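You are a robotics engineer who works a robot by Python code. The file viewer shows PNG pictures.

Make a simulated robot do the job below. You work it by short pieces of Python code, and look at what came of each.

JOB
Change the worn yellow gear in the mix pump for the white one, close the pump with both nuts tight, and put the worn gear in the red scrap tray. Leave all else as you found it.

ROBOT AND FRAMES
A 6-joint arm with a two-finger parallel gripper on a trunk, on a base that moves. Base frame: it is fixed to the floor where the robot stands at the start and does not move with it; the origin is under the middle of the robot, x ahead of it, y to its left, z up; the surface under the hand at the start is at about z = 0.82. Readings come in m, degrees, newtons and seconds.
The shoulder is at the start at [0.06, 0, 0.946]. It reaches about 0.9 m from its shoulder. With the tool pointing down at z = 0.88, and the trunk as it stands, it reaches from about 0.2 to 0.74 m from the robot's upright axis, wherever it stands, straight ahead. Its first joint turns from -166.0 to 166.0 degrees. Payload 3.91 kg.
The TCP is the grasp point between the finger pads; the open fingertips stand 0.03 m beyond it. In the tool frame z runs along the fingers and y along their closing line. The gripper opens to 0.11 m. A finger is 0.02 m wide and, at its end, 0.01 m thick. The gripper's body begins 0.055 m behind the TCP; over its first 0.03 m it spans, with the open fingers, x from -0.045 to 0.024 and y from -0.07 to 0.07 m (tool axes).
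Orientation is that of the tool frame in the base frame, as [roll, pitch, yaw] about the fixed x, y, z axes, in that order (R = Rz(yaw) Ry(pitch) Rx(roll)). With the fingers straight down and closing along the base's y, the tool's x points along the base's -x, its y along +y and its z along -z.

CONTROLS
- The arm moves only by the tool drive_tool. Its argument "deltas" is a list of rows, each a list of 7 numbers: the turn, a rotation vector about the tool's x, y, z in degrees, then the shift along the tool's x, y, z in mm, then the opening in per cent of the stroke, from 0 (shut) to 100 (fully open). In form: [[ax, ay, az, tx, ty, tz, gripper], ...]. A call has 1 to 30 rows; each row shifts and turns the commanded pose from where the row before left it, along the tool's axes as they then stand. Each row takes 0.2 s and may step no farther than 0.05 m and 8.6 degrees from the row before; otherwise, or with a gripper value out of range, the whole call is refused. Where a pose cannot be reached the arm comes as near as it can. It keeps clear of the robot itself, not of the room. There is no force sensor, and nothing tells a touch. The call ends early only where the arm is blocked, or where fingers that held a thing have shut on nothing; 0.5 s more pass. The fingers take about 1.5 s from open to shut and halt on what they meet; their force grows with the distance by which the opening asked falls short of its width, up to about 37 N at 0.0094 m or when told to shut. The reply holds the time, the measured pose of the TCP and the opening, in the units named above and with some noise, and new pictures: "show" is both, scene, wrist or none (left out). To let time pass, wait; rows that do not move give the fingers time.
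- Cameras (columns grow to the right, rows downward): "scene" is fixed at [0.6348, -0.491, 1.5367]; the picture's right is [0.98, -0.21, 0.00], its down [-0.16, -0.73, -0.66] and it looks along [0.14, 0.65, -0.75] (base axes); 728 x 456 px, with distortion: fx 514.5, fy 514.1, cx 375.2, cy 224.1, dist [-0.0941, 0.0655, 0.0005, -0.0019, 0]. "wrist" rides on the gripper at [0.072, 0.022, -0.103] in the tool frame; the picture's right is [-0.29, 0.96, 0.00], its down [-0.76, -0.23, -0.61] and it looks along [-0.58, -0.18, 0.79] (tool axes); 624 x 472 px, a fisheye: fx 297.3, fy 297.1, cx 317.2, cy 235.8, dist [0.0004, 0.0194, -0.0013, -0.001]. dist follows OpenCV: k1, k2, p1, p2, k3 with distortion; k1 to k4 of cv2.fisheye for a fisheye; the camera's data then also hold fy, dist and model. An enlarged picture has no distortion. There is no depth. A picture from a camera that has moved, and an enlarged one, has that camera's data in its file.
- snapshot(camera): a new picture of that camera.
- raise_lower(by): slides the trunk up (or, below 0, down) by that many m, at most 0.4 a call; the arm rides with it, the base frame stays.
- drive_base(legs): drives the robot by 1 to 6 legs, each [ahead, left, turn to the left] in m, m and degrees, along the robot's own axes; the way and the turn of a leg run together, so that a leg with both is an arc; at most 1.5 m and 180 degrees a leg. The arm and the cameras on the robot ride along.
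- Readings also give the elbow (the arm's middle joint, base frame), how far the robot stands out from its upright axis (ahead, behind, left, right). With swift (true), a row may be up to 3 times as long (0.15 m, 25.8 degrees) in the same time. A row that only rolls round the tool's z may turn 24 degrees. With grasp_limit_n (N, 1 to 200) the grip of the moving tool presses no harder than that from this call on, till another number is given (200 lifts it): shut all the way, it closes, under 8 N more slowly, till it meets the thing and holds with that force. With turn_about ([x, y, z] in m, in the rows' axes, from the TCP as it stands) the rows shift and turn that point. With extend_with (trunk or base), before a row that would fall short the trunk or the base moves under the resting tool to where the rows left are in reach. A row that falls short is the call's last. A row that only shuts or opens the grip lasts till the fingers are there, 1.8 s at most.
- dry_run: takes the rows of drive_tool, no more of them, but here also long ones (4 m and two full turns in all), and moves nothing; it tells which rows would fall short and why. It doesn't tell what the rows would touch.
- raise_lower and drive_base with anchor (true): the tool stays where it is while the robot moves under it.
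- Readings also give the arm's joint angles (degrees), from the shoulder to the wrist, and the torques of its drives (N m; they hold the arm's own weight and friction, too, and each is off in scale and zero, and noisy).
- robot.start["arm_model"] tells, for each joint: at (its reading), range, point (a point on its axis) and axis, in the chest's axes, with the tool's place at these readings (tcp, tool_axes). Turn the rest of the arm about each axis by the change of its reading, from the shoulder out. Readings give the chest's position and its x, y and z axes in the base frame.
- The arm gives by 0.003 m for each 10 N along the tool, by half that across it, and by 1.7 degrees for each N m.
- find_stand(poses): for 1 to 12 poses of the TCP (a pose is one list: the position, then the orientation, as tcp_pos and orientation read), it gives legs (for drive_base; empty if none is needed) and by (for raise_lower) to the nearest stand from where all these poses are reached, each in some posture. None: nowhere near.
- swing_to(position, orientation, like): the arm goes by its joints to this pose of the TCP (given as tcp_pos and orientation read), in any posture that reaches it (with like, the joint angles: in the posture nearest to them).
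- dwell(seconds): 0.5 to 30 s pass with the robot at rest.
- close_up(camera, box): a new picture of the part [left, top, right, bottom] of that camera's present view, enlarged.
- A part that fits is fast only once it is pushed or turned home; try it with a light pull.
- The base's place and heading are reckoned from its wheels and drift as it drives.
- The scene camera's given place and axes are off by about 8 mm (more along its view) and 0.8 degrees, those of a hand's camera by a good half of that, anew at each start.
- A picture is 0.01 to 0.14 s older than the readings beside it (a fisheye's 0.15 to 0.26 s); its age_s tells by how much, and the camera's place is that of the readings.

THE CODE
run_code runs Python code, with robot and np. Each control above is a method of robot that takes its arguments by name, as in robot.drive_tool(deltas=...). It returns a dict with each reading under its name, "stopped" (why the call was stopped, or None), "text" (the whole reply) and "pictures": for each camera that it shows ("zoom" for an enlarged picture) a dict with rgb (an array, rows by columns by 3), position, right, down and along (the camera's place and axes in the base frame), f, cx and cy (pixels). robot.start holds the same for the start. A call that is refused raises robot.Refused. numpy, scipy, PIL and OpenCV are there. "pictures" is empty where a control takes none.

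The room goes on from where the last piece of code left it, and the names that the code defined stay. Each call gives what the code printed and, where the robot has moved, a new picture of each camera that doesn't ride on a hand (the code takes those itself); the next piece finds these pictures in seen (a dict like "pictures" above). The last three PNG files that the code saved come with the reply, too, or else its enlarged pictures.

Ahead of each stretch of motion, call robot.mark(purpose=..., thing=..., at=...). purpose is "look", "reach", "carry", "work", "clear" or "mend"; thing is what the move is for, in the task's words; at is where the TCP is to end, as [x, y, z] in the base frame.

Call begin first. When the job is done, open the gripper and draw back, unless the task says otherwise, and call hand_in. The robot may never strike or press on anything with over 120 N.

Request:
begin()

```text
The code runs in /workdir/runs/start0.
time: 0.0
tcp_pos: [0.6938, -0.013, 1.0317]
orientation: [-180.0, -0.1, 174.3]
grip_width: 0.1099
joint angles: [1.3, 62.6, 0.0, 5.4, 0.0, 111.9, 4.3]
joint torques: [0.91, -28.68, -0.56, -10.69, -0.12, 0.24, -0.24]
elbow: [0.3665, -0.0062, 1.1398]
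trunk travel left (down, up): [-0.386, 0.204]
robot x, y, heading: [-0.0002, -0.0011, -0.0]
stands out: [0.74, 0.296, 0.296, 0.296]
chest position: [0.0002, 0.0003, 0.9462]
chest axes: [[1.0, 0.0, -0.0013], [0.0, 1.0, -0.0004], [0.0013, 0.0004, 1.0]]
at 0 s; pictures: scene
```

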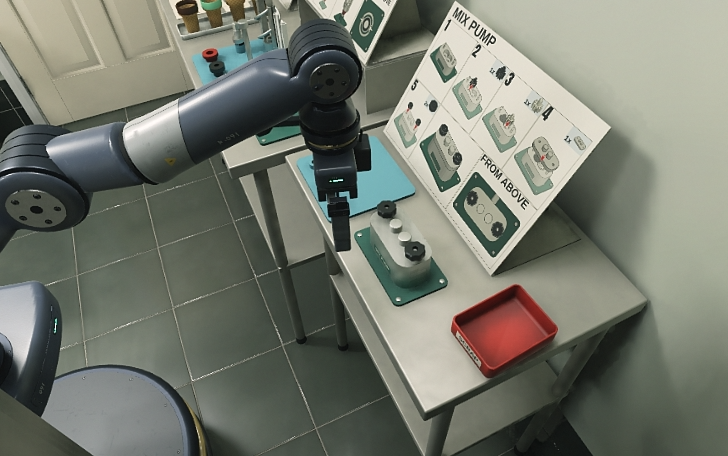

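```python
from PIL import Image
import cv2, json
print({k:(v if k!='pictures' else None) for k,v in robot.start.items()})
def save(p,name):
    Image.fromarray(np.asarray(p['rgb']).astype(np.uint8)).save(name)
r=robot.close_up(camera='scene',box=[380,0,620,280]); save(r['pictures']['zoom'],'z1.png')
print({k:v for k,v in r['pictures']['zoom'].items() if k!='rgb'}, r['pictures']['zoom']['rgb'].shape)
r=robot.close_up(camera='scene',box=[330,180,470,320]); save(r['pictures']['zoom'],'z2.png')
r=robot.snapshot(camera='wrist'); save(r['pictures']['wrist'],'w.png')
print({k:v for k,v in r['pictures']['wrist'].items() if k!='rgb'})
```

```text
{'stopped': None, 'text': 'time: 0.0\ntcp_pos: [0.6938, -0.013, 1.0317]\norientation: [-180.0, -0.1, 174.3]\ngrip_width: 0.1099\njoint angles: [1.3, 62.6, 0.0, 5.4, 0.0, 111.9, 4.3]\njoint torques: [0.91, -28.68, -0.56, -10.69, -0.12, 0.24, -0.24]\nelbow: [0.3665, -0.0062, 1.1398]\ntrunk travel left (down, up): [-0.386, 0.204]\nrobot x, y, heading: [-0.0002, -0.0011, -0.0]\nstands out: [0.74, 0.296, 0.296, 0.296]\nchest position: [0.0002, 0.0003, 0.9462]\nchest axes: [[1.0, 0.0, -0.0013], [0.0, 1.0, -0.0004], [0.0013, 0.0004, 1.0]]', 'time': 0.0, 'tcp_pos': [0.6938, -0.013, 1.0317], 'orientation': [-180.0, -0.1, 174.3], 'grip_width': 0.1099, 'joint angles': [1.3, 62.6, 0.0, 5.4, 0.0, 111.9, 4.3], 'joint torques': [0.91, -28.68, -0.56, -10.69, -0.12, 0.24, -0.24], 'elbow': [0.3665, -0.0062, 1.1398], 'trunk travel left (down, up)': [-0.386, 0.204], 'robot x, y, heading': [-0.0002, -0.0011, -0.0], 'stands out': [0.74, 0.296, 0.296, 0.296], 'chest position': [0.0002, 0.0003, 0.9462], 'chest axes': [[1.0, 0.0, -0.0013], [0.0, 1.0, -0.0004], [0.0013, 0.0004, 1.0]], 'pictures': None, 'arm_model': {'at': [1.27, 62.64, 0.0, 5.43, 0.0, 111.91, 4.3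], 'range': [[-164.0, 164.0], [-84.0, 118.0], [0.0, 0.0], [2.0, 152.0], [-164.0, 164.0], [-115.0, 115.0], [-172.0, 172.0]], 'point': [[0.059, -0.0003, -0.1654], [0.0587, -0.0004, 0.0002], [0.1556, -0.0025, 0.0506], [0.3679, -0.0073, 0.1946], [0.4788, -0.0098, 0.207], [0.6906, -0.0145, 0.2926], [0.6907, -0.0145, 0.2226]], 'axis': [[0.0013, 0.0004, -1.0], [0.0221, 0.9998, 0.0004], [0.0, 0.0, 0.0], [0.0221, 0.9998, 0.0004], [0.9269, -0.0207, 0.3747], [0.0221, 0.9998, 0.0004], [0.0016, 0.0004, -1.0]], 'slides': [False, False, False, False, False, False, False], 'tcp': [0.6909, -0.0144, 0.0876], 'tool_axes': [[-0.9953, 0.097, -0.0016], [0.097, 0.9953, 0.0005], [0.0016, 0.0004, -1.0]]}}
{'position': array([ 0.6348, -0.491 ,  1.5367]), 'right': array([ 0.9772, -0.2123,  0.    ]), 'down': array([-0.1592, -0.7326, -0.6617]), 'along': array([ 0.1405,  0.6467, -0.7497]), 'f': 808.1, 'cx': 161.3, 'cy': 363.6, 'age_s': 0.025} (453, 728, 3)
{'position': array([0.6242, 0.0156, 1.1334]), 'right': array([ 3.829e-01,  9.238e-01, -2.000e-04]), 'down': array([ 0.7341, -0.3041,  0.6072]), 'along': array([ 0.5609, -0.2326, -0.7946]), 'f': 297.3, 'cx': 317.2, 'cy': 235.8, 'fy': 297.1, 'dist': array([ 0.0004,  0.0194, -0.0013, -0.001 ]), 'model': 'fisheye', 'age_s': 0.246}
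at 0 s; pictures: z1.png, z2.png, w.png
```

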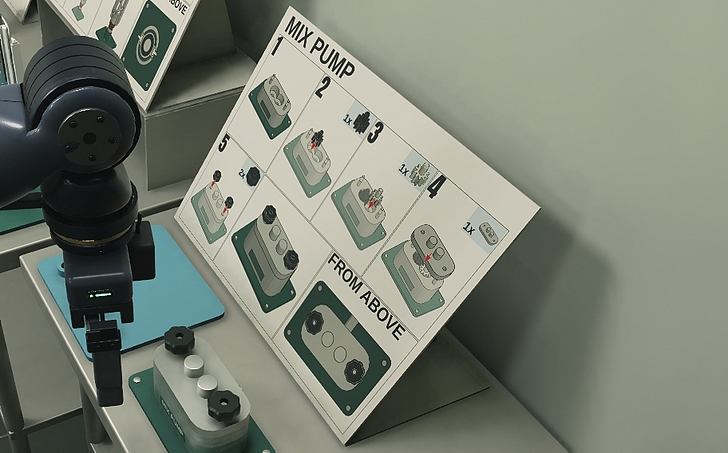

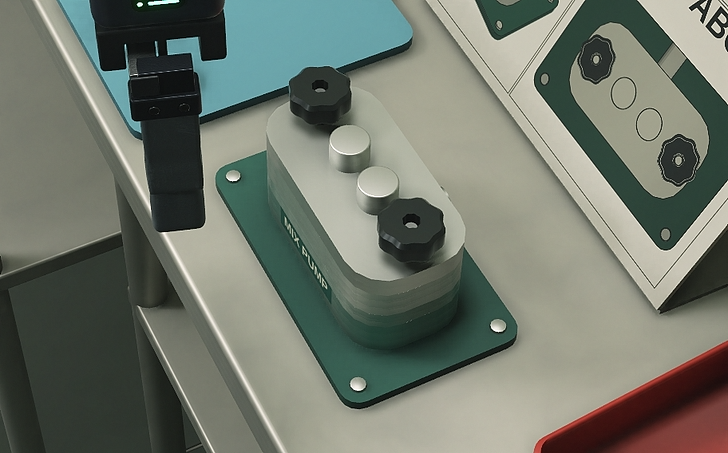

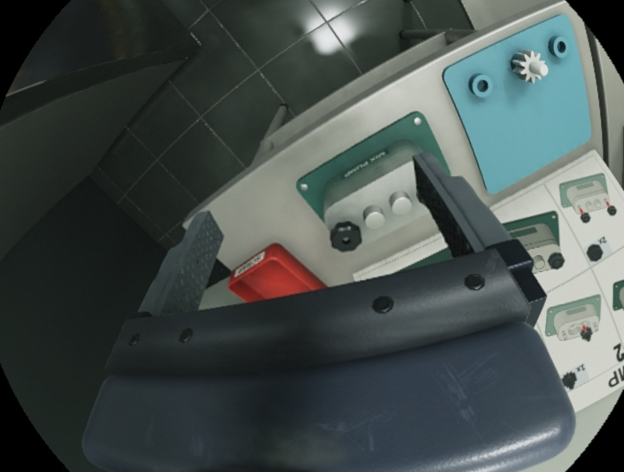

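```python
def cu(cam,box,name):
    r=robot.close_up(camera=cam,box=box); p=r['pictures']['zoom']; save(p,name); return p
a=cu('scene',[415,25,535,125],'z1.png')
a=cu('scene',[475,90,605,200],'z2.png')
a=cu('scene',[380,80,500,200],'z3.png')
```

```text
at 0 s; pictures: z1.png, z2.png, z3.png
```

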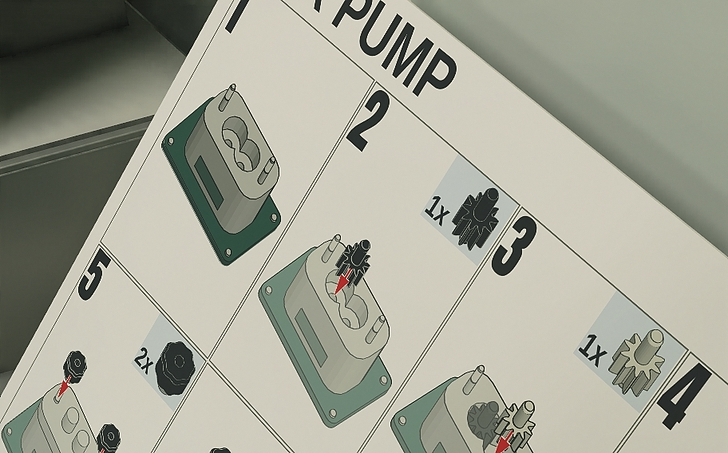

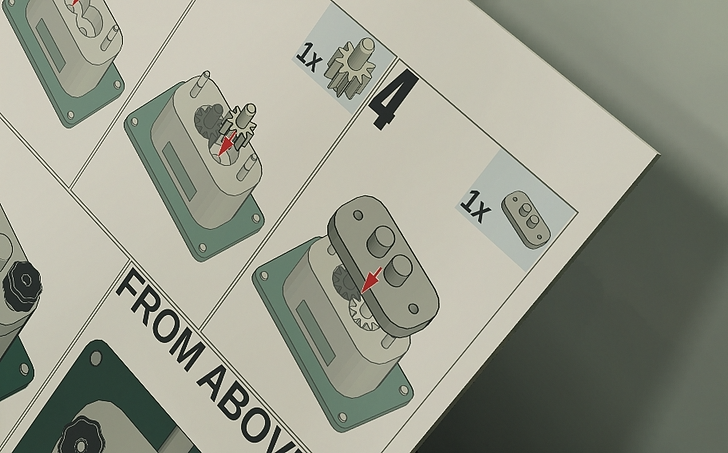

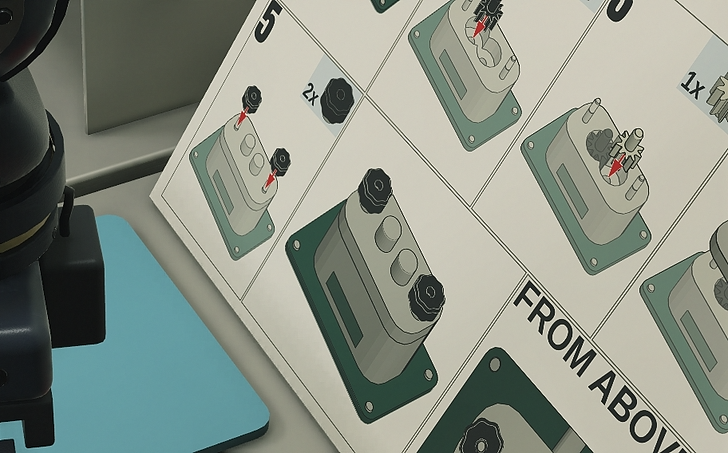

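```python
wz1=cu('wrist',[440,10,600,130],'z1.png')
wz2=cu('wrist',[290,100,460,270],'z2.png')
wz3=cu('wrist',[480,150,624,420],'z3.png')
for p in (wz1,wz2): print({k:v for k,v in p.items() if k!='rgb'})
```

```text
{'position': array([0.6242, 0.0156, 1.1334]), 'right': array([ 3.829e-01,  9.238e-01, -2.000e-04]), 'down': array([ 0.7341, -0.3041,  0.6072]), 'along': array([ 0.5609, -0.2326, -0.7946]), 'f': 356.7, 'cx': -141.2, 'cy': 764.9, 'age_s': 0.246}
{'position': array([0.6242, 0.0156, 1.1334]), 'right': array([ 3.829e-01,  9.238e-01, -2.000e-04]), 'down': array([ 0.7341, -0.3041,  0.6072]), 'along': array([ 0.5609, -0.2326, -0.7946]), 'f': 943.1, 'cx': 93.0, 'cy': 505.5, 'age_s': 0.246}
at 0 s; pictures: z1.png, z2.png, z3.png
```

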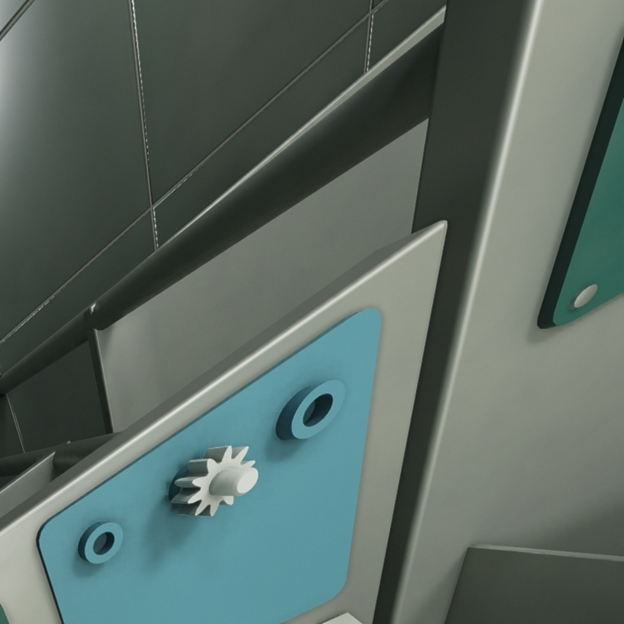

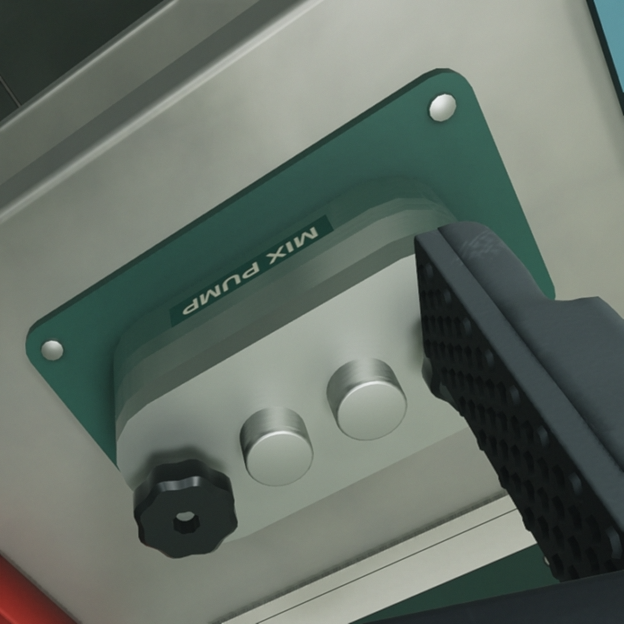

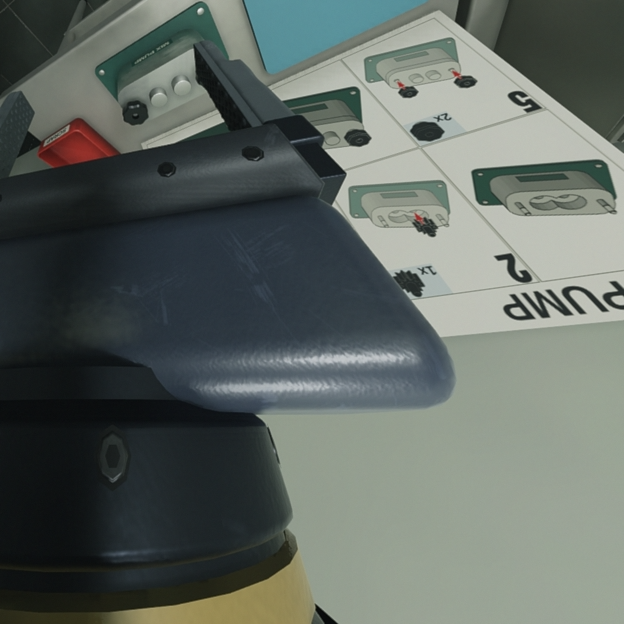

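```python
from scipy.spatial.transform import Rotation as Rot
from scipy.optimize import least_squares
np.set_printoptions(precision=4,suppress=True)
def ray(p,u,v):
    f=p['f']; fy=p.get('fy',f)
    if p.get('model')=='fisheye':
        K=np.array([[f,0,p['cx']],[0,fy,p['cy']],[0,0,1]])
        x,y=cv2.fisheye.undistortPoints(np.array([[[u,v]]],float),K,np.array(p['dist'],float)).ravel()
    elif p.get('dist') is not None:
        K=np.array([[f,0,p['cx']],[0,fy,p['cy']],[0,0,1]])
        x,y=cv2.undistortPoints(np.array([[[u,v]]],float),K,np.array(p['dist'],float)).ravel()
    else:
        x,y=(u-p['cx'])/f,(v-p['cy'])/fy
    d=x*np.array(p['right'])+y*np.array(p['down'])+np.array(p['along'])
    return np.array(p['position'],float),d/np.linalg.norm(d)
def onz(p,u,v,z):
    o,d=ray(p,u,v); return o+d*(z-o[2])/d[2]
def tri(*obs):
    A=np.zeros((3,3));b=np.zeros(3);rs=[]
    for p,u,v in obs:
        o,d=ray(p,u,v);M=np.eye(3)-np.outer(d,d);A+=M;b+=M@o;rs.append((o,M))
    X=np.linalg.solve(A,b); return X,[round(float(np.linalg.norm(M@(X-o))),4) for o,M in rs]
def proj(p,X):
    d=np.array(X)-p['position']; c=np.array([d@p['right'],d@p['down'],d@p['along']])
    return np.array([p['cx']+p['f']*c[0]/c[2],p['cy']+p.get('fy',p['f'])*c[1]/c[2]])
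sz2=cu('scene',[330,180,470,320],'z2.png')
print({k:v for k,v in sz2.items() if k!='rgb'})
for n,a,b in [('screw far-left',(233,176),(442,107)),('screw near',(358,384),(52,350)),('nut right hole',(410,219),(186,522)),('boss L',(350,139),(372,410)),('boss R',(378,181),(279,458))]:
    print(n,tri((sz2,*a),(wz2,*b)))
S0=robot.start['pictures']['scene']; W0=robot.snapshot(camera='wrist')['pictures']['wrist']
print('table corners',[onz(S0,*q,0.82) for q in [(286,157),(424,414),(647,300)]])
print('tray',[onz(S0,*q,0.85) for q in [(452,319),(517,284),(558,329),(489,369)]])
print('placard',[onz(S0,*q,0.82) for q in [(384,133),(491,275),(581,238)]])
print('mat',[onz(W0,*q,0.823) for q in [(443,68),(570,12),(590,148),(490,196)]])
print('rings',onz(wz1,103,543,0.835),onz(wz1,318,409,0.835),'gear top',onz(wz1,246,481,0.87))
a=cu('scene',[290,130,390,260],'z1.png'); sg0=a
```

```text
{'position': array([ 0.6348, -0.491 ,  1.5367]), 'right': array([ 0.9772, -0.2123,  0.    ]), 'down': array([-0.1592, -0.7326, -0.6617]), 'along': array([ 0.1405,  0.6467, -0.7497]), 'f': 1655.0, 'cx': 283.1, 'cy': 142.6, 'age_s': 0.025}
screw far-left (array([0.7299, 0.0794, 0.8538]), [0.0014, 0.0014])
screw near (array([ 0.7651, -0.0566,  0.8413]), [0.0026, 0.0026])
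nut right hole (array([ 0.7954, -0.023 ,  0.9202]), [0.0043, 0.0043])
boss L (array([0.7808, 0.0357, 0.9163]), [0.0041, 0.0041])
boss R (array([0.788 , 0.0079, 0.9143]), [0.0042, 0.0042])
table corners [array([0.6255, 0.3518, 0.82  ]), array([ 0.7607, -0.2378,  0.82  ]), array([ 1.1801, -0.1362,  0.82  ])]
tray [array([ 0.8377, -0.1141,  0.85  ]), array([ 0.9615, -0.0748,  0.85  ]), array([ 0.9914, -0.1671,  0.85  ]), array([ 0.8646, -0.2054,  0.85  ])]
placard [array([0.8453, 0.3858, 0.82  ]), array([ 0.9389, -0.0291,  0.82  ]), array([1.1327, 0.0134, 0.82  ])]
mat [array([0.6906, 0.1294, 0.823 ]), array([0.6551, 0.3175, 0.823 ]), array([0.8466, 0.3474, 0.823 ]), array([0.8698, 0.1636, 0.823 ])]
rings [0.7174 0.1655 0.835 ] [0.6927 0.284  0.835 ] gear top [0.705  0.2242 0.87  ]
at 0 s; pictures: z2.png, z1.png
```

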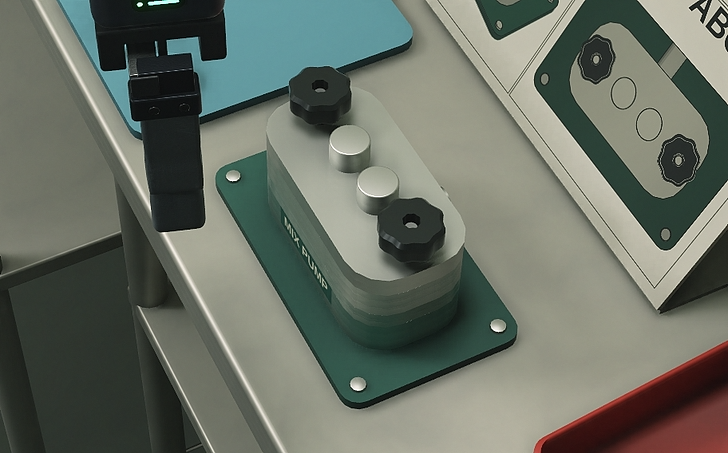

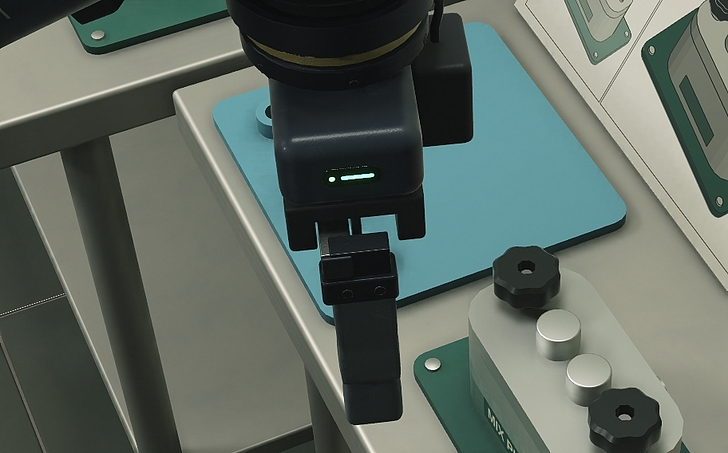

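```python
f1=cu('wrist',[130,195,270,335],'z1.png')
f2=cu('wrist',[390,140,530,280],'z2.png')
f3=cu('wrist',[315,180,415,280],'z3.png')
def pose(r):
    return np.array(r['tcp_pos'],float),Rot.from_euler('xyz',r['orientation'],degrees=True).as_matrix()
P0,R0=pose(robot.start)
for p in (f1,f2):
    for sx in (-1,1):
        for sy in (-1,1):
            print(sx,sy,proj(p,P0+R0@np.array([0.01*sx,0.055*sy,0.03])))
print(R0.T@(f1['position']-P0),R0.T@f1['right'],R0.T@f1['down'],R0.T@f1['along'])
r=robot.snapshot(camera='wrist'); print(r.keys(), r['text'])
```

```text
-1 -1 [479.5695 185.2719]
-1 1 [1188.8264    5.2301]
1 -1 [416.8324  82.405 ]
1 1 [1178.3945 -127.948 ]
-1 -1 [-527.0946  419.9661]
-1 1 [124.7449 254.4994]
1 -1 [-584.7529  325.4267]
1 1 [115.1576 132.1026]
[ 0.0723  0.0215 -0.1016] [-0.2893  0.9573 -0.0003] [-0.7596 -0.2297 -0.6085] [-0.5826 -0.1757  0.7936]
dict_keys(['stopped', 'text', 'taken', 'pictures']) taken
at 0 s; pictures: z1.png, z2.png, z3.png
```

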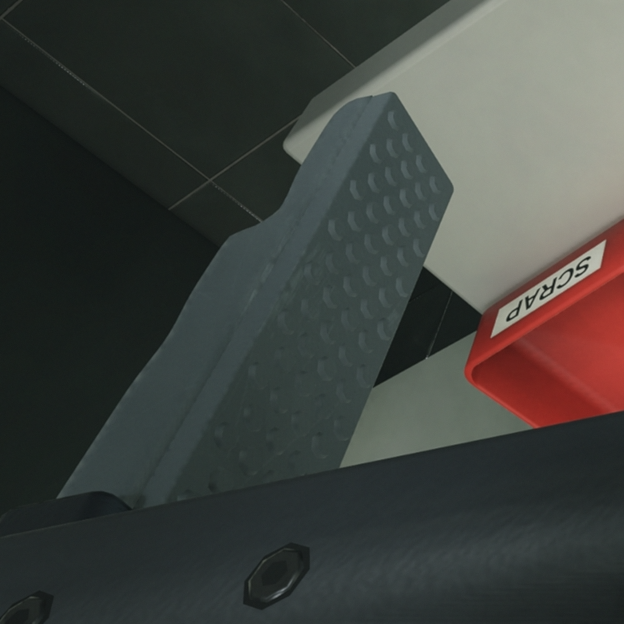

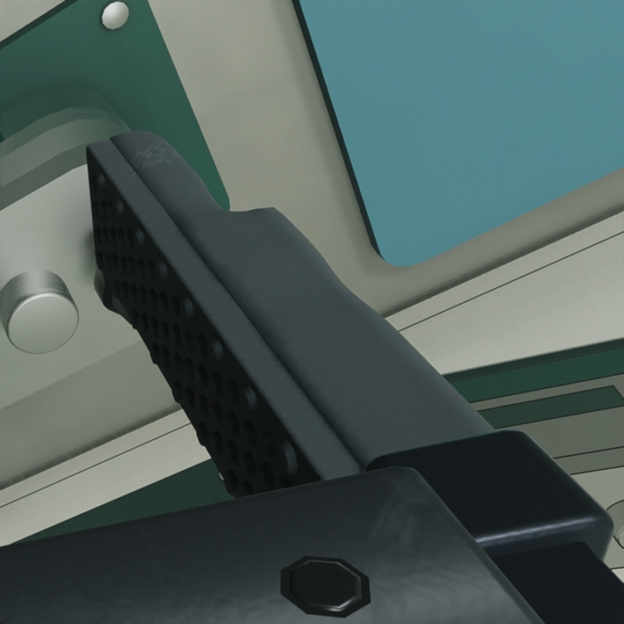

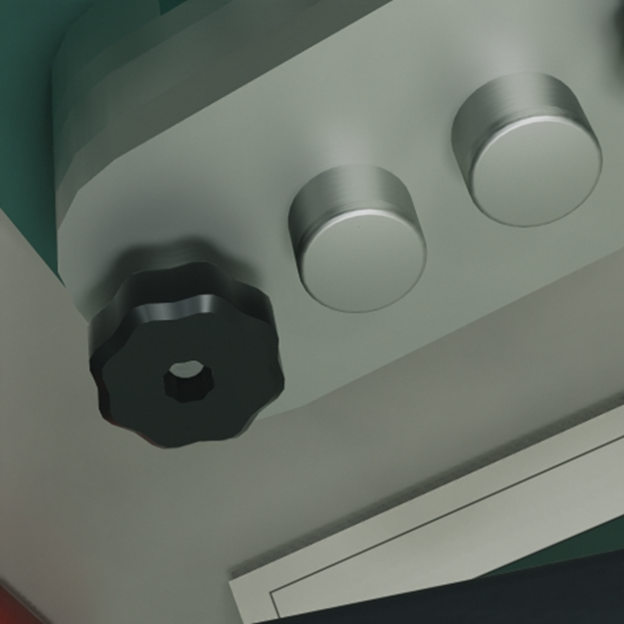

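```python
robot.mark(purpose="reach",thing="first pump nut (drive the base nearer)",at=[0.694,-0.013,1.032])
r=robot.drive_base(legs=[[0.26,0,0]],anchor=True)
print(r['text'])
import time
for i in range(4):
    p=robot.snapshot(camera='wrist')['pictures']['wrist']; print(p['position'],p['right'],p['along']); time.sleep(0.2)
save(p,'w.png')
print(robot.dry_run(deltas=[[0,0,0,0,0,0,100]]))
```

```text
time: 5.8
tcp_pos: [0.7033, -0.0146, 1.0321]
orientation: [-179.9, -0.1, 174.3]
grip_width: 0.1099
joint angles: [2.2, 11.6, 0.0, 85.5, 0.0, 82.9, 3.4]
joint torques: [0.87, -11.52, -0.9, -10.51, -0.05, 0.26, -0.14]
elbow: [0.372, -0.0062, 1.3136]
trunk travel left (down, up): [-0.386, 0.204]
robot x, y, heading: [0.2702, -0.0002, -0.2]
stands out: [0.48, 0.296, 0.296, 0.296]
chest position: [0.2704, -0.0001, 0.9459]
chest axes: [[1.0, -0.0005, -0.0003], [0.0005, 1.0, -0.0004], [0.0003, 0.0004, 1.0]]
[0.6336 0.0158 1.1338] [ 0.3827  0.9239 -0.0022] [ 0.5615 -0.2345 -0.7935]
[0.6336 0.0158 1.1338] [ 0.3827  0.9239 -0.0022] [ 0.5615 -0.2345 -0.7935]
[0.6336 0.0158 1.1338] [ 0.3827  0.9239 -0.0022] [ 0.5615 -0.2345 -0.7935]
[0.6336 0.0158 1.1338] [ 0.3827  0.9239 -0.0022] [ 0.5615 -0.2345 -0.7935]
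{'stopped': None, 'text': 'every row is in reach', 'every row is in reach': '', 'pictures': {}}
at 6 s; pictures: scene, w.png
```

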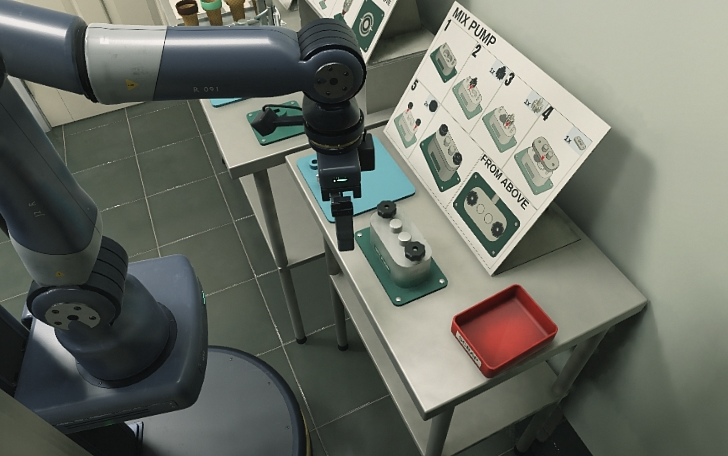

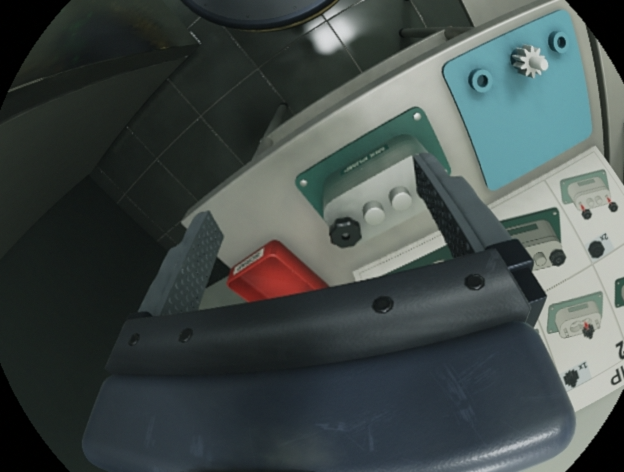

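```python
import pickle
def rawproj(p,X):
    d=np.array(X,float)-p['position']; c=np.array([d@p['right'],d@p['down'],d@p['along']])
    K=np.array([[p['f'],0,p['cx']],[0,p.get('fy',p['f']),p['cy']],[0,0,1]])
    if p.get('model')=='fisheye':
        return cv2.fisheye.projectPoints(c.reshape(1,1,3),np.zeros(3),np.zeros(3),K,np.array(p['dist'],float))[0].ravel()
    return cv2.projectPoints(c.reshape(1,1,3),np.zeros(3),np.zeros(3),K,np.array(p['dist'],float))[0].ravel()
V={}
def look(key,cam,X,half,name=None):
    p=robot.snapshot(camera=cam)['pictures'][cam]
    u,v=rawproj(p,X); H,W=p['rgb'].shape[:2]
    h=half*p['f']/np.linalg.norm(np.array(X)-p['position'])
    box=[int(max(0,u-h)),int(max(0,v-h)),int(min(W,u+h)),int(min(H,v+h))]
    z=robot.close_up(camera=cam,box=box)['pictures']['zoom']; z['cam']=cam; V[key]=z
    if name: save(z,name)
    return z
last=r
look('w1p','wrist',[0.78,0.02,0.87],0.085,'z1.png')
look('w1m','wrist',[0.705,0.225,0.84],0.06,'z2.png')
look('s1p','scene',[0.79,0.03,0.87],0.09,'z3.png')
print({k:v for k,v in V['s1p'].items() if k!='rgb'})
```

```text
{'position': array([ 0.6348, -0.491 ,  1.5367]), 'right': array([ 0.9772, -0.2123,  0.    ]), 'down': array([-0.1592, -0.7326, -0.6617]), 'along': array([ 0.1405,  0.6467, -0.7497]), 'f': 2169.7, 'cx': 262.8, 'cy': 140.2, 'age_s': 0.04, 'cam': 'scene'}
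at 6 s; pictures: z1.png, z2.png, z3.png
```

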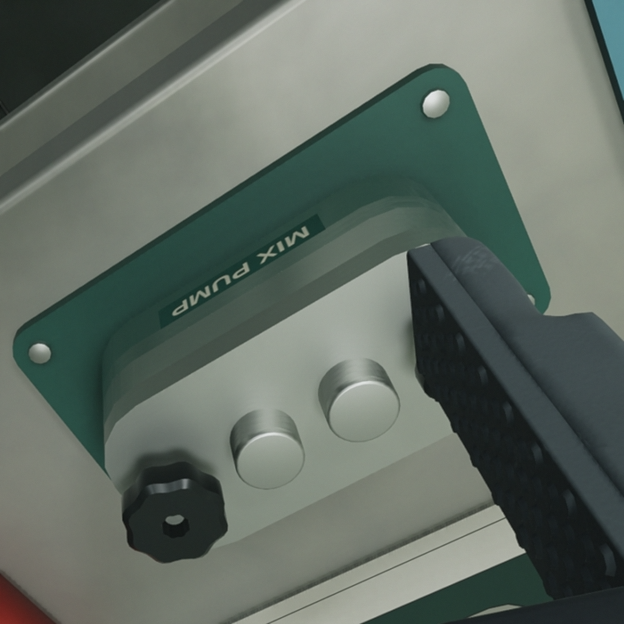

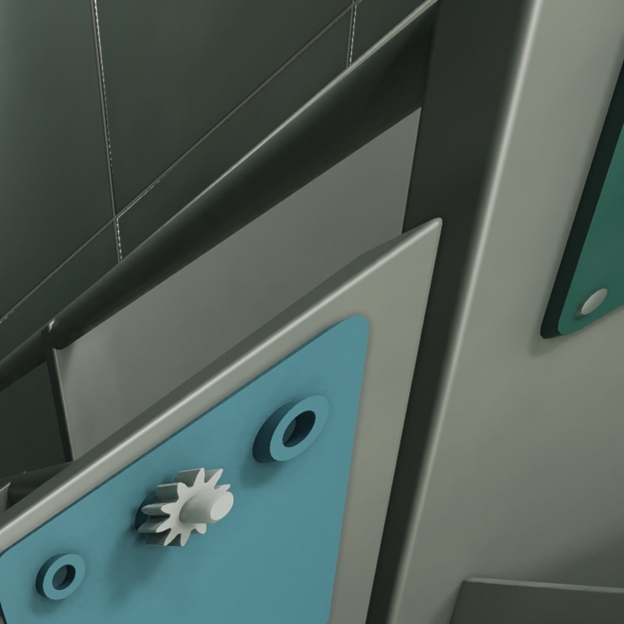

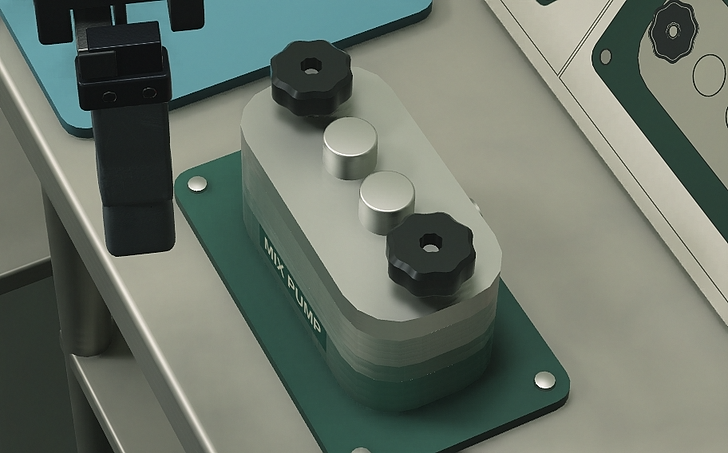

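```python
def Rdown(yaw): return Rot.from_euler('xyz',[180,0,yaw],degrees=True).as_matrix()
class C: pass
C.p,C.R=pose(last); C.yaw=174.3; C.g=100.0
LOG=[]
def brief(r):
    print('t',r['time'],'tcp',r['tcp_pos'],'ori',r['orientation'],'w',r['grip_width'],'j7',r['joint angles'][6],'tq',r['joint torques'],'| cmd',C.p,round(C.yaw,1),'stopped',r['stopped'])
def plan(wps,step=0.03,astep=8.4,roll=22):
    # wps: list of dict(p,yaw,g,step,n); yaw is continuous
    p,R,yaw,g=C.p.copy(),C.R.copy(),C.yaw,C.g; rows=[]; st=[]
    for w in wps:
        p1=np.array(w.get('p',p),float); y1=w.get('yaw',yaw); g1=w.get('g',g)
        d=np.linalg.norm(p1-p); a=abs(y1-yaw)
        pure=d<1e-9 and a>0 and np.allclose(R,Rdown(yaw),atol=1e-7)
        n=max(1,int(np.ceil(d/w.get('step',step)-1e-9)),int(np.ceil(a/w.get('astep',roll if pure else astep)-1e-9)),w.get('n',1))
        p0,y0,g0=p.copy(),yaw,g
        for i in range(1,n+1):
            s=i/n; pn=p0+(p1-p0)*s; yn=y0+(y1-y0)*s; gn=g0+(g1-g0)*s if w.get('ramp') else g1
            Rn=Rdown(yn); rv=Rot.from_matrix(R.T@Rn).as_rotvec(degrees=True); t=R.T@(pn-p)*1000
            rows.append([round(float(x),4)+0.0 for x in (*rv,*t,gn)]); p,R,yaw,g=pn,Rn,yn,gn; st.append((p.copy(),R.copy(),yaw,g))
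    return rows,st
def go(*wps,quiet=False,**kw):
    global last
    rows,st=plan(wps)
    for i in range(0,len(rows),30):
        r=robot.drive_tool(deltas=rows[i:i+30],show='wrist',**kw); last=r
        C.p,C.R,C.yaw,C.g=st[min(i+30,len(rows))-1]
        LOG.append((C.p.copy(),C.yaw,C.g,{k:v for k,v in r.items() if k not in('pictures','text')},{k:v for k,v in r['pictures']['wrist'].items() if k!='rgb'}))
        if not quiet or r['stopped']: brief(r)
        if r['stopped']: print(r['text']); raise RuntimeError('stopped')
    return r
robot.mark(purpose="reach",thing="right pump nut",at=[0.803,-0.022,0.985])
go(dict(p=[0.755,-0.018,1.008],yaw=100))
print(last['text'])
save(last['pictures']['wrist'],'w.png')
look('w2p','wrist',[0.79,0.02,0.87],0.085,'z1.png')
look('w2m','wrist',[0.705,0.225,0.84],0.06)
look('s2m','scene',[0.72,0.24,0.84],0.07,'z3.png')
```

```text
t 8.3 tcp [0.7545, -0.0197, 1.0077] ori [-180.0, -0.1, 100.2] w 0.1099 j7 77.4 tq [0.7, -15.05, -0.25, -10.31, -0.13, 0.06, -0.32] | cmd [ 0.755 -0.018  1.008] 100.0 stopped None
time: 8.3
tcp_pos: [0.7545, -0.0197, 1.0077]
orientation: [-180.0, -0.1, 100.2]
grip_width: 0.1099
joint angles: [2.5, 20.3, 0.0, 79.2, 0.0, 80.5, 77.4]
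joint torques: [0.7, -15.05, -0.25, -10.31, -0.13, 0.06, -0.32]
elbow: [0.4274, -0.008, 1.298]
joints allow a turn about the tool's z of: [90.0, -250.0]
trunk travel left (down, up): [-0.386, 0.204]
robot x, y, heading: [0.2701, -0.0002, -0.2]
stands out: [0.556, 0.296, 0.296, 0.296]
chest position: [0.2705, -0.0002, 0.9459]
chest axes: [[1.0, -0.0005, -0.0006], [0.0005, 1.0, -0.0004], [0.0006, 0.0004, 1.0]]
Traceback (most recent call last):
  File "code8", line 37, in <module>
    look('w2m','wrist',[0.705,0.225,0.84],0.06)
    ~~~~^^^^^^^^^^^^^^^^^^^^^^^^^^^^^^^^^^^^^^^
  File "code7", line 15, in look
    z=robot.close_up(camera=cam,box=box)['pictures']['zoom']; z['cam']=cam; V[key]=z
      ~~~~~~~~~~~~~~^^^^^^^^^^^^^^^^^^^^
Refused: -65 is not a number from 0 to 472
at 8 s; pictures: scene, w.png, z1.png
```

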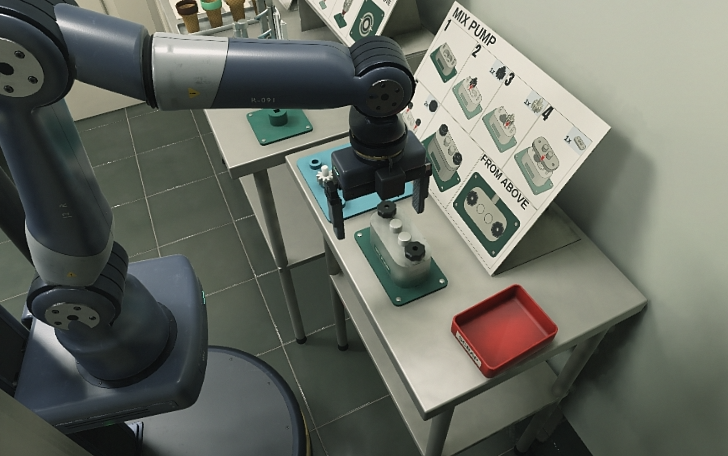

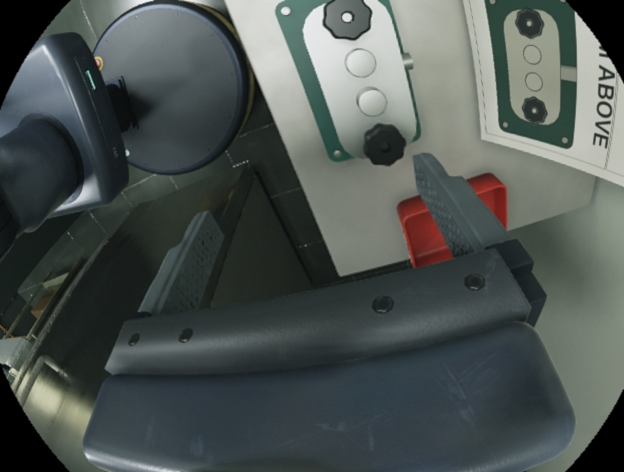

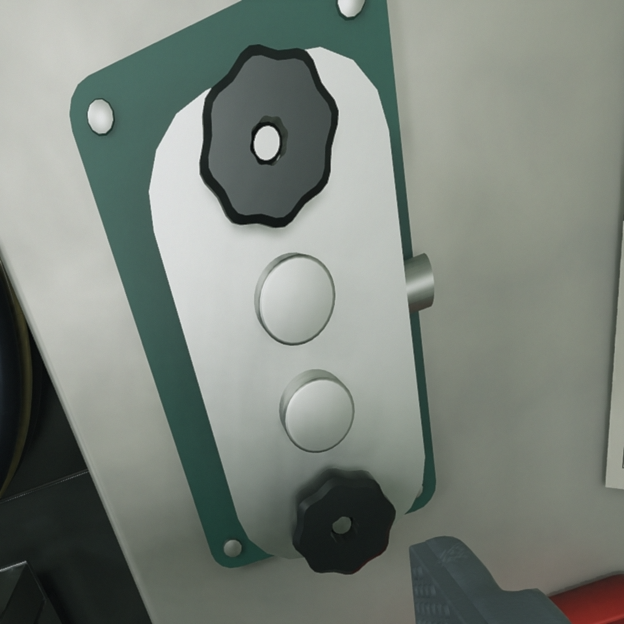

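```python
look('s2m','scene',[0.72,0.24,0.84],0.07,'z3.png')
look('s2f','scene',[0.755,-0.02,0.97],0.08,'z2.png'); pose2=pose(last)
go(dict(p=[0.803,-0.022,0.985],yaw=20,g=60))
look('w3p','wrist',[0.79,0.02,0.87],0.085,'z1.png')
for l in LOG:
    P,R=pose(l[3]); c=l[4]; print(R.T@(c['position']-P),R.T@c['right'],R.T@c['down'],R.T@c['along'])
```

```text
t 11.4 tcp [0.8036, -0.0241, 0.9864] ori [-179.9, 0.1, 20.2] w 0.0658 j7 156.9 tq [1.66, -18.9, -1.44, -10.91, -0.14, 0.2, -0.23] | cmd [ 0.803 -0.022  0.985] 20.0 stopped None
[ 0.0735  0.0223 -0.1023] [-0.2904  0.9569 -0.0009] [-0.7578 -0.2306 -0.6102] [-0.5841 -0.1766  0.7921]
[ 0.0728  0.0195 -0.1015] [-0.2892  0.9572  0.0007] [-0.762  -0.2298 -0.6056] [-0.5794 -0.1757  0.7958]
at 11 s; pictures: scene, z3.png, z2.png, z1.png
```

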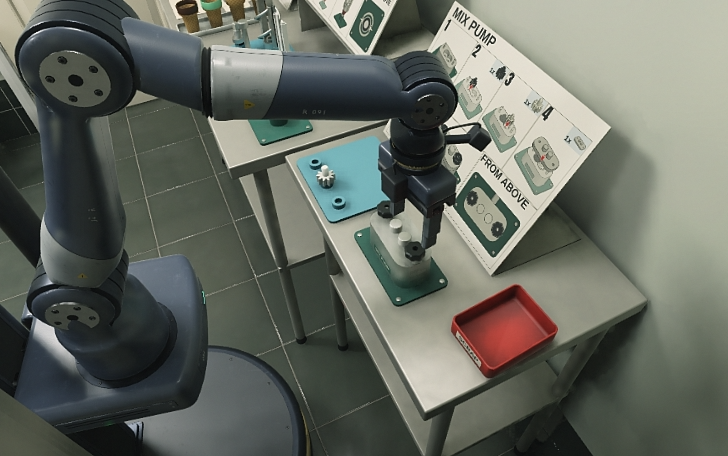

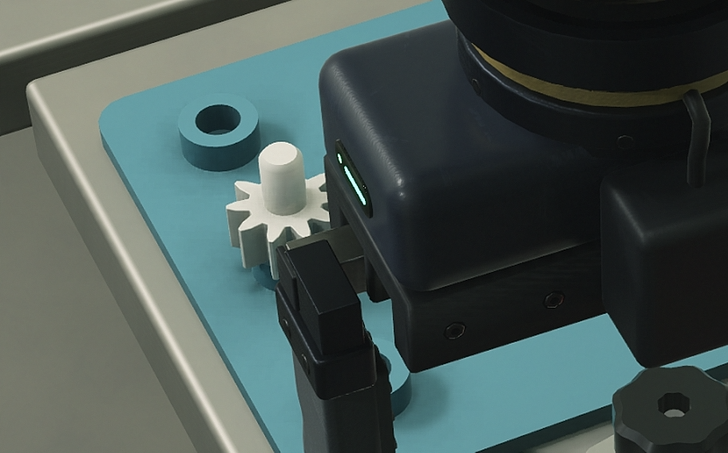

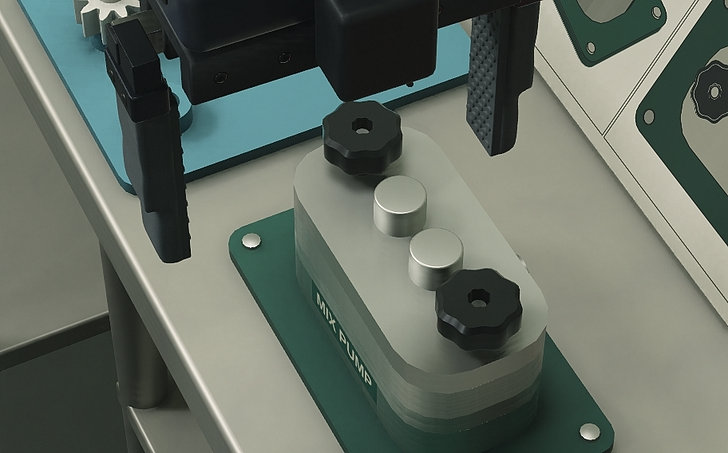

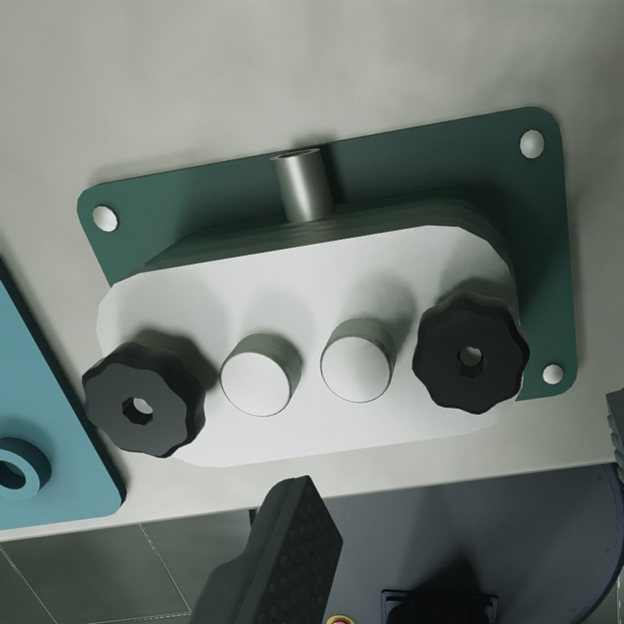

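```python
# nominal mount
Ms=[];ts=[]
for (P,R),c in [(pose(robot.start),f1)]+[(pose(l[3]),l[4]) for l in LOG]:
    Ms.append(R.T@np.c_[c['right'],c['down'],c['along']])
Mn=Rot.from_matrix(Ms).mean().as_matrix(); tn=np.array([0.072,0.022,-0.103]); print(Mn.T)
def camtool(c):
    Rc=Rot.from_matrix(np.c_[c['right'],c['down'],c['along']]).as_matrix(); R=Rc@Mn.T; return np.array(c['position'])-R@tn,R
V['f1']=f1;V['f2']=f2
look('f3','wrist',C.p+C.R@np.array([0,0,0.02]),0.05,'z1.png')
look('s3f','scene',[0.80,-0.01,0.94],0.06,'z2.png')
look('s3m','scene',[0.72,0.23,0.84],0.08,'z3.png')
for k in ('w1p','w2p','w3p'):
    P,R=camtool(V[k]); print(k,P,Rot.from_matrix(R).as_euler('xyz',degrees=True))
for l in LOG:
    P,R=camtool(l[4]); print(P,Rot.from_matrix(R).as_euler('xyz',degrees=True))
```

```text
[[-0.2896  0.9571 -0.0002]
 [-0.7598 -0.23   -0.6081]
 [-0.5821 -0.176   0.7939]]
w1p [ 0.703  -0.0134  1.0308] [-179.8604   -0.0093  174.3374]
w2p [ 0.7545 -0.0185  1.0072] [-179.9954    0.0638  100.1509]
w3p [ 0.8038 -0.0214  0.9846] [-179.9042   -0.0946   20.2234]
[ 0.7545 -0.0185  1.0072] [-179.9954    0.0638  100.1509]
[ 0.8038 -0.0214  0.9846] [-179.9042   -0.0946   20.2234]
at 11 s; pictures: z1.png, z2.png, z3.png
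```

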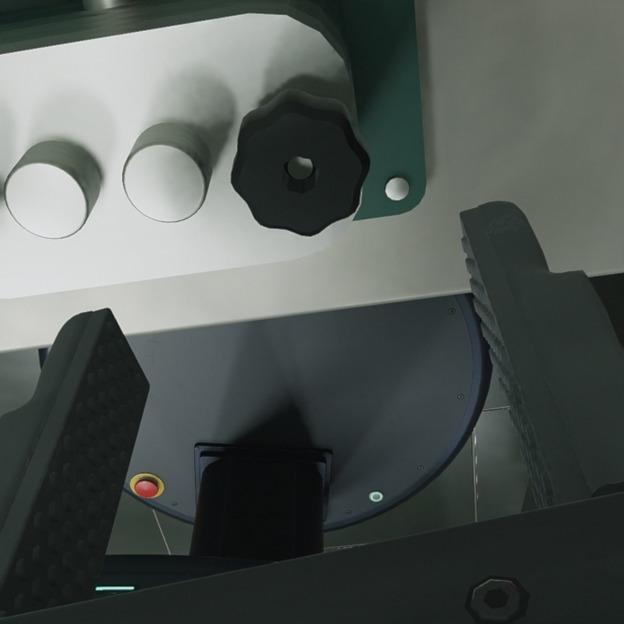

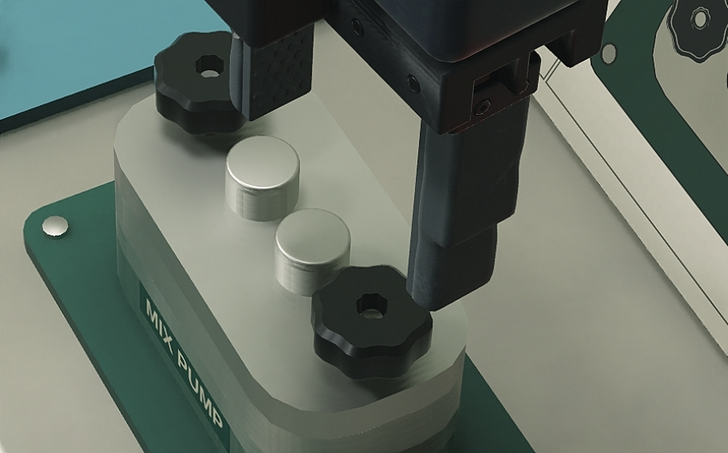

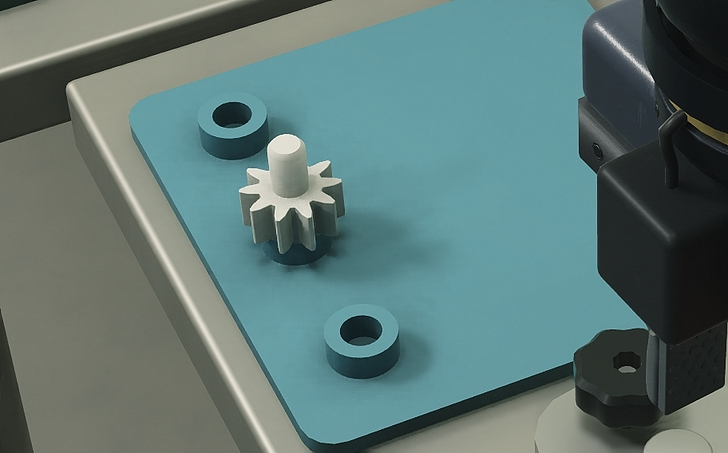

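```python
ST={}  # stop -> dict(cmd p, yaw, readings list)
def regstop(name,cp,cR,meas): ST[name]=dict(p=np.array(cp),R=cR,meas=meas)
regstop(1,[0.7033,-0.0146,1.0321],Rot.from_euler('xyz',[-179.9,-0.1,174.3],degrees=True).as_matrix(),[(np.array([0.7033,-0.0146,1.0321]),Rot.from_euler('xyz',[-179.9,-0.1,174.3],degrees=True).as_matrix()),camtool(V['w1p'])])
def reglog(name,i=-1):
    l=LOG[i]; regstop(name,l[0],Rdown(l[1]),[pose(l[3]),camtool(l[4])])
reglog(2,0);reglog(3,1)
OBS=[]
def ob(view,stop,**pts):
    V[view]['stop']=stop
    for k,uv in pts.items(): OBS.append((view,k,np.array(uv,float)))
ob('w1p',1,sFL=(435.5,103.5),sFR=(40,353.5),nR=(176,526.5),bL=(365,411),bR=(270,461))
ob('w1m',1,r1=(64,576),r3=(298,428),gt=(223,505))
ob('w2p',2,sFL=(100.5,116.5),sFR=(232.5,548),nL=(269,141),bL=(297,299),bR=(319,414),nR=(345,528))
ob('w3p',3,sBL=(105,218),sBR=(532,144),sFR=(553,373),nL=(137.5,410),bL=(255,383),bR=(355,369),nR=(469.5,361))
ob('f3',3,sFR=(397,188),bL=(46,201),bR=(164,183),nR=(299,175))
ob('s1p','s',sFL=(197,184),sBR=(545,380),nL=(310,65),nR=(430,243),bL=(350,136),bR=(387,190))
ob('s3f','s',sFL=(55,226),nL=(208,66),nR=(372,306),bL=(262,161),bR=(313,235))
V['sz2']=sz2; ob('sz2','s',sFL=(233,176),sFR=(358,384),sBR=(498,326))
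ob('s3m','s',r1=(361.5,330),r3=(232.5,114),gt=(286,144))
FOBS=[('f1',(1,-0.055),(394,92)),('f1',(-1,-0.055),(454,188)),('f2',(1,0.055),(86,146)),('f3',(1,-0.0329),(109,307)),('f3',(-1,-0.0329),(150,385)),('f3',(1,0.0329),(459.5,212))]
def pix(p,o,Rc,X):
    c=(np.asarray(X)-o)@Rc; return np.stack([p['cx']+p['f']*c[...,0]/c[...,2],p['cy']+p['f']*c[...,1]/c[...,2]],-1)
Rs0=Rot.from_matrix(np.c_[sz2['right'],sz2['down'],sz2['along']]).as_matrix(); os0=np.array(sz2['position'])
E=lambda v:Rot.from_rotvec(v).as_matrix()
class K: pass
def BA(verbose=True,fw=1.0):
    names=sorted({o[1] for o in OBS}); stops=[s for s in ST if any(V[o[0]]['stop']==s for o in OBS)]
    X0=[]
    for n in names:
        X0+=list(tri(*[(V[v],*uv) for v,k,uv in OBS if k==n])[0])
    def unpack(x):
        t=tn+x[0:3]; M=E(x[3:6])@Mn; so=os0+x[6:9]; sR=E(x[9:12])@Rs0; off=x[12:18]; hw=0.01+x[18]; zt=0.03+x[19]; gy=x[20]
        S={}
        for i,s in enumerate(stops):
            d=x[21+6*i:27+6*i]; S[s]=(ST[s]['p']+off[:3]+d[:3],E(off[3:]+d[3:])@ST[s]['R'],d)
        pts=dict(zip(names,x[21+6*len(stops):].reshape(-1,3)))
        return t,M,so,sR,off,hw,zt,gy,S,pts
    def res(x,ret=False):
        t,M,so,sR,off,hw,zt,gy,S,pts=unpack(x); out=[];lab=[]
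        for v,k,uv in OBS:
            s=V[v]['stop']
            o,Rc=(so,sR) if s=='s' else (S[s][0]+S[s][1]@t,S[s][1]@M)
            e=pix(V[v],o,Rc,pts[k])-uv; out+=list(e/1.2); lab.append((v,k,e.round(1)))
        for v,(sx,y),uv in FOBS:
            e=pix(V[v],t,M,[sx*hw,y+np.sign(y)*gy,zt])-uv; out+=list(fw*e/2); lab.append((v,sx,y,e.round(1)))
        out+=list(x[0:3]/0.004)+list(x[3:6]/0.008)+list(x[6:9]/0.012)+list(x[9:12]/0.015)+list(off[:3]/0.001)+list(off[3:]/0.002)+[x[18]/0.001,x[19]/0.0007,x[20]/0.0005]
        for s in stops:
            P,R,d=S[s]; out+=list(d[:3]/0.0005)+list(d[3:]/0.002)
            for mp,mR in ST[s]['meas']:
                out+=list((P-mp)/0.0009)+list(Rot.from_matrix(R@mR.T).as_rotvec()/0.0025)
        return lab if ret else np.array(out)
    x=np.r_[np.zeros(21+6*len(stops)),X0]
    s=least_squares(res,x,x_scale=0.001); cov=np.linalg.inv(s.jac.T@s.jac); sd=np.sqrt(np.diag(cov))
    K.t,K.M,K.so,K.sR,K.off,K.hw,K.zt,K.gy,K.S,K.pts=unpack(s.x)
    print('cost',s.cost,'mount',s.x[:3],np.degrees(s.x[3:6]),'sd',sd[:3],'scene',s.x[6:9],np.degrees(s.x[9:12]),'\noff',K.off[:3],np.degrees(K.off[3:]),K.hw,K.zt,K.gy)
    for q in stops: print(q,K.S[q][2][:3],np.degrees(K.S[q][2][3:]))
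    for i,n in enumerate(names): print(n,K.pts[n],sd[21+6*len(stops)+3*i:][:3])
    if verbose:
        for l in res(s.x,True):
            if np.abs(l[-1]).max()>1.2: print(l)
BA(fw=0.01); BA()
```

```text
code11:54: RuntimeWarning: invalid value encountered in sqrt
  s=least_squares(res,x,x_scale=0.001); cov=np.linalg.inv(s.jac.T@s.jac); sd=np.sqrt(np.diag(cov))
cost 17.372840461348584 mount [ 0.0023  0.0032 -0.001 ] [-0.1373 -0.1255 -0.411 ] sd [0.0017 0.0011 0.0038] scene [ 0.0107  0.0022 -0.0089] [-0.316   0.8265 -0.9226] 
off [ 0.     -0.0003 -0.0002] [ 0.0187 -0.0062  0.0887] 0.009999045662541256 0.02999931589193546 1.2666983557299437e-06
1 [ 0.      0.0004 -0.0001] [-0.0242 -0.0306 -0.035 ]
2 [-0.0004 -0.0002 -0.0001] [0.0001 0.005  0.0425]
3 [ 0.0004 -0.0003  0.0001] [0.0428 0.0194 0.0812]
bL [0.7956 0.0406 0.8963] [0.0008 0.001  0.0047]
bR [0.8022 0.0106 0.8966] [0.0007 0.0008 0.0047]
gt [0.7083 0.2353 0.8654] [0.0021 0.0044 0.0062]
nL [0.7882 0.0735 0.9037] [0.0009 0.0014 0.0046]
nR [ 0.8094 -0.0227  0.9038] [0.0007 0.0006 0.0046]
r1 [0.7208 0.1728 0.8332] [0.0017 0.0028 0.0057]
r3 [0.6953 0.2946 0.8299] [0.0026 0.0077 0.009 ]
sBL [ 0.9828 -0.2389  1.5374] [nan nan nan]
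sBR [ 0.8544 -0.04    0.8248] [0.0012 0.0008 0.0053]
sFL [0.7434 0.0906 0.8242] [0.001  0.0015 0.0053]
sFR [ 0.7758 -0.0571  0.8248] [0.0005 0.0005 0.0053]
('f1', 1, -0.055, array([ 5.5, -3.8]))
('f1', -1, -0.055, array([7.5, 0.7]))
('f2', 1, 0.055, array([-6. ,  0.9]))
('f3', 1, -0.0329, array([ 5. , -2.2]))
('f3', -1, -0.0329, array([5.6, 1. ]))
('f3', 1, 0.0329, array([-4.8,  0.8]))
cost 18.644987034685645 mount [0.0013 0.0032 0.0001] [-0.1327 -0.0718 -0.3251] sd [0.0008 0.0005 0.0012] scene [ 0.0107  0.005  -0.0119] [-0.3358  0.8504 -1.0237] 
off [ 0.     -0.0004 -0.0002] [ 0.0185 -0.0059  0.0886] 0.00954662984161569 0.029956346388105144 0.0005211064782214942
1 [ 0.0001  0.0004 -0.0001] [-0.0288 -0.0329 -0.0392]
2 [-0.0004 -0.0001 -0.0001] [0.0072 0.0075 0.0462]
3 [ 0.0004 -0.0003  0.0002] [0.0401 0.0195 0.0816]
bL [0.7955 0.04   0.8965] [0.0005 0.0006 0.0012]
bR [0.802  0.0102 0.8967] [0.0005 0.0005 0.0012]
gt [0.709  0.2339 0.8656] [0.0014 0.0036 0.0041]
nL [0.7882 0.0727 0.9039] [0.0006 0.0007 0.0012]
nR [ 0.8091 -0.0229  0.9039] [0.0005 0.0005 0.0012]
r1 [0.7214 0.1717 0.8336] [0.0011 0.0021 0.0029]
r3 [0.6961 0.2931 0.8301] [0.0017 0.0069 0.0072]
sBL [ 0.568   0.6602 -0.3109] [ 71063.3116 154751.6055 317734.0111]
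sBR [ 0.8539 -0.0402  0.8252] [0.0008 0.0006 0.0021]
sFL [0.7436 0.0899 0.8247] [0.0007 0.001  0.0019]
sFR [ 0.7757 -0.0571  0.8252] [0.0005 0.0005 0.002 ]
at 11 s; pictures: none, as the robot has not moved
```

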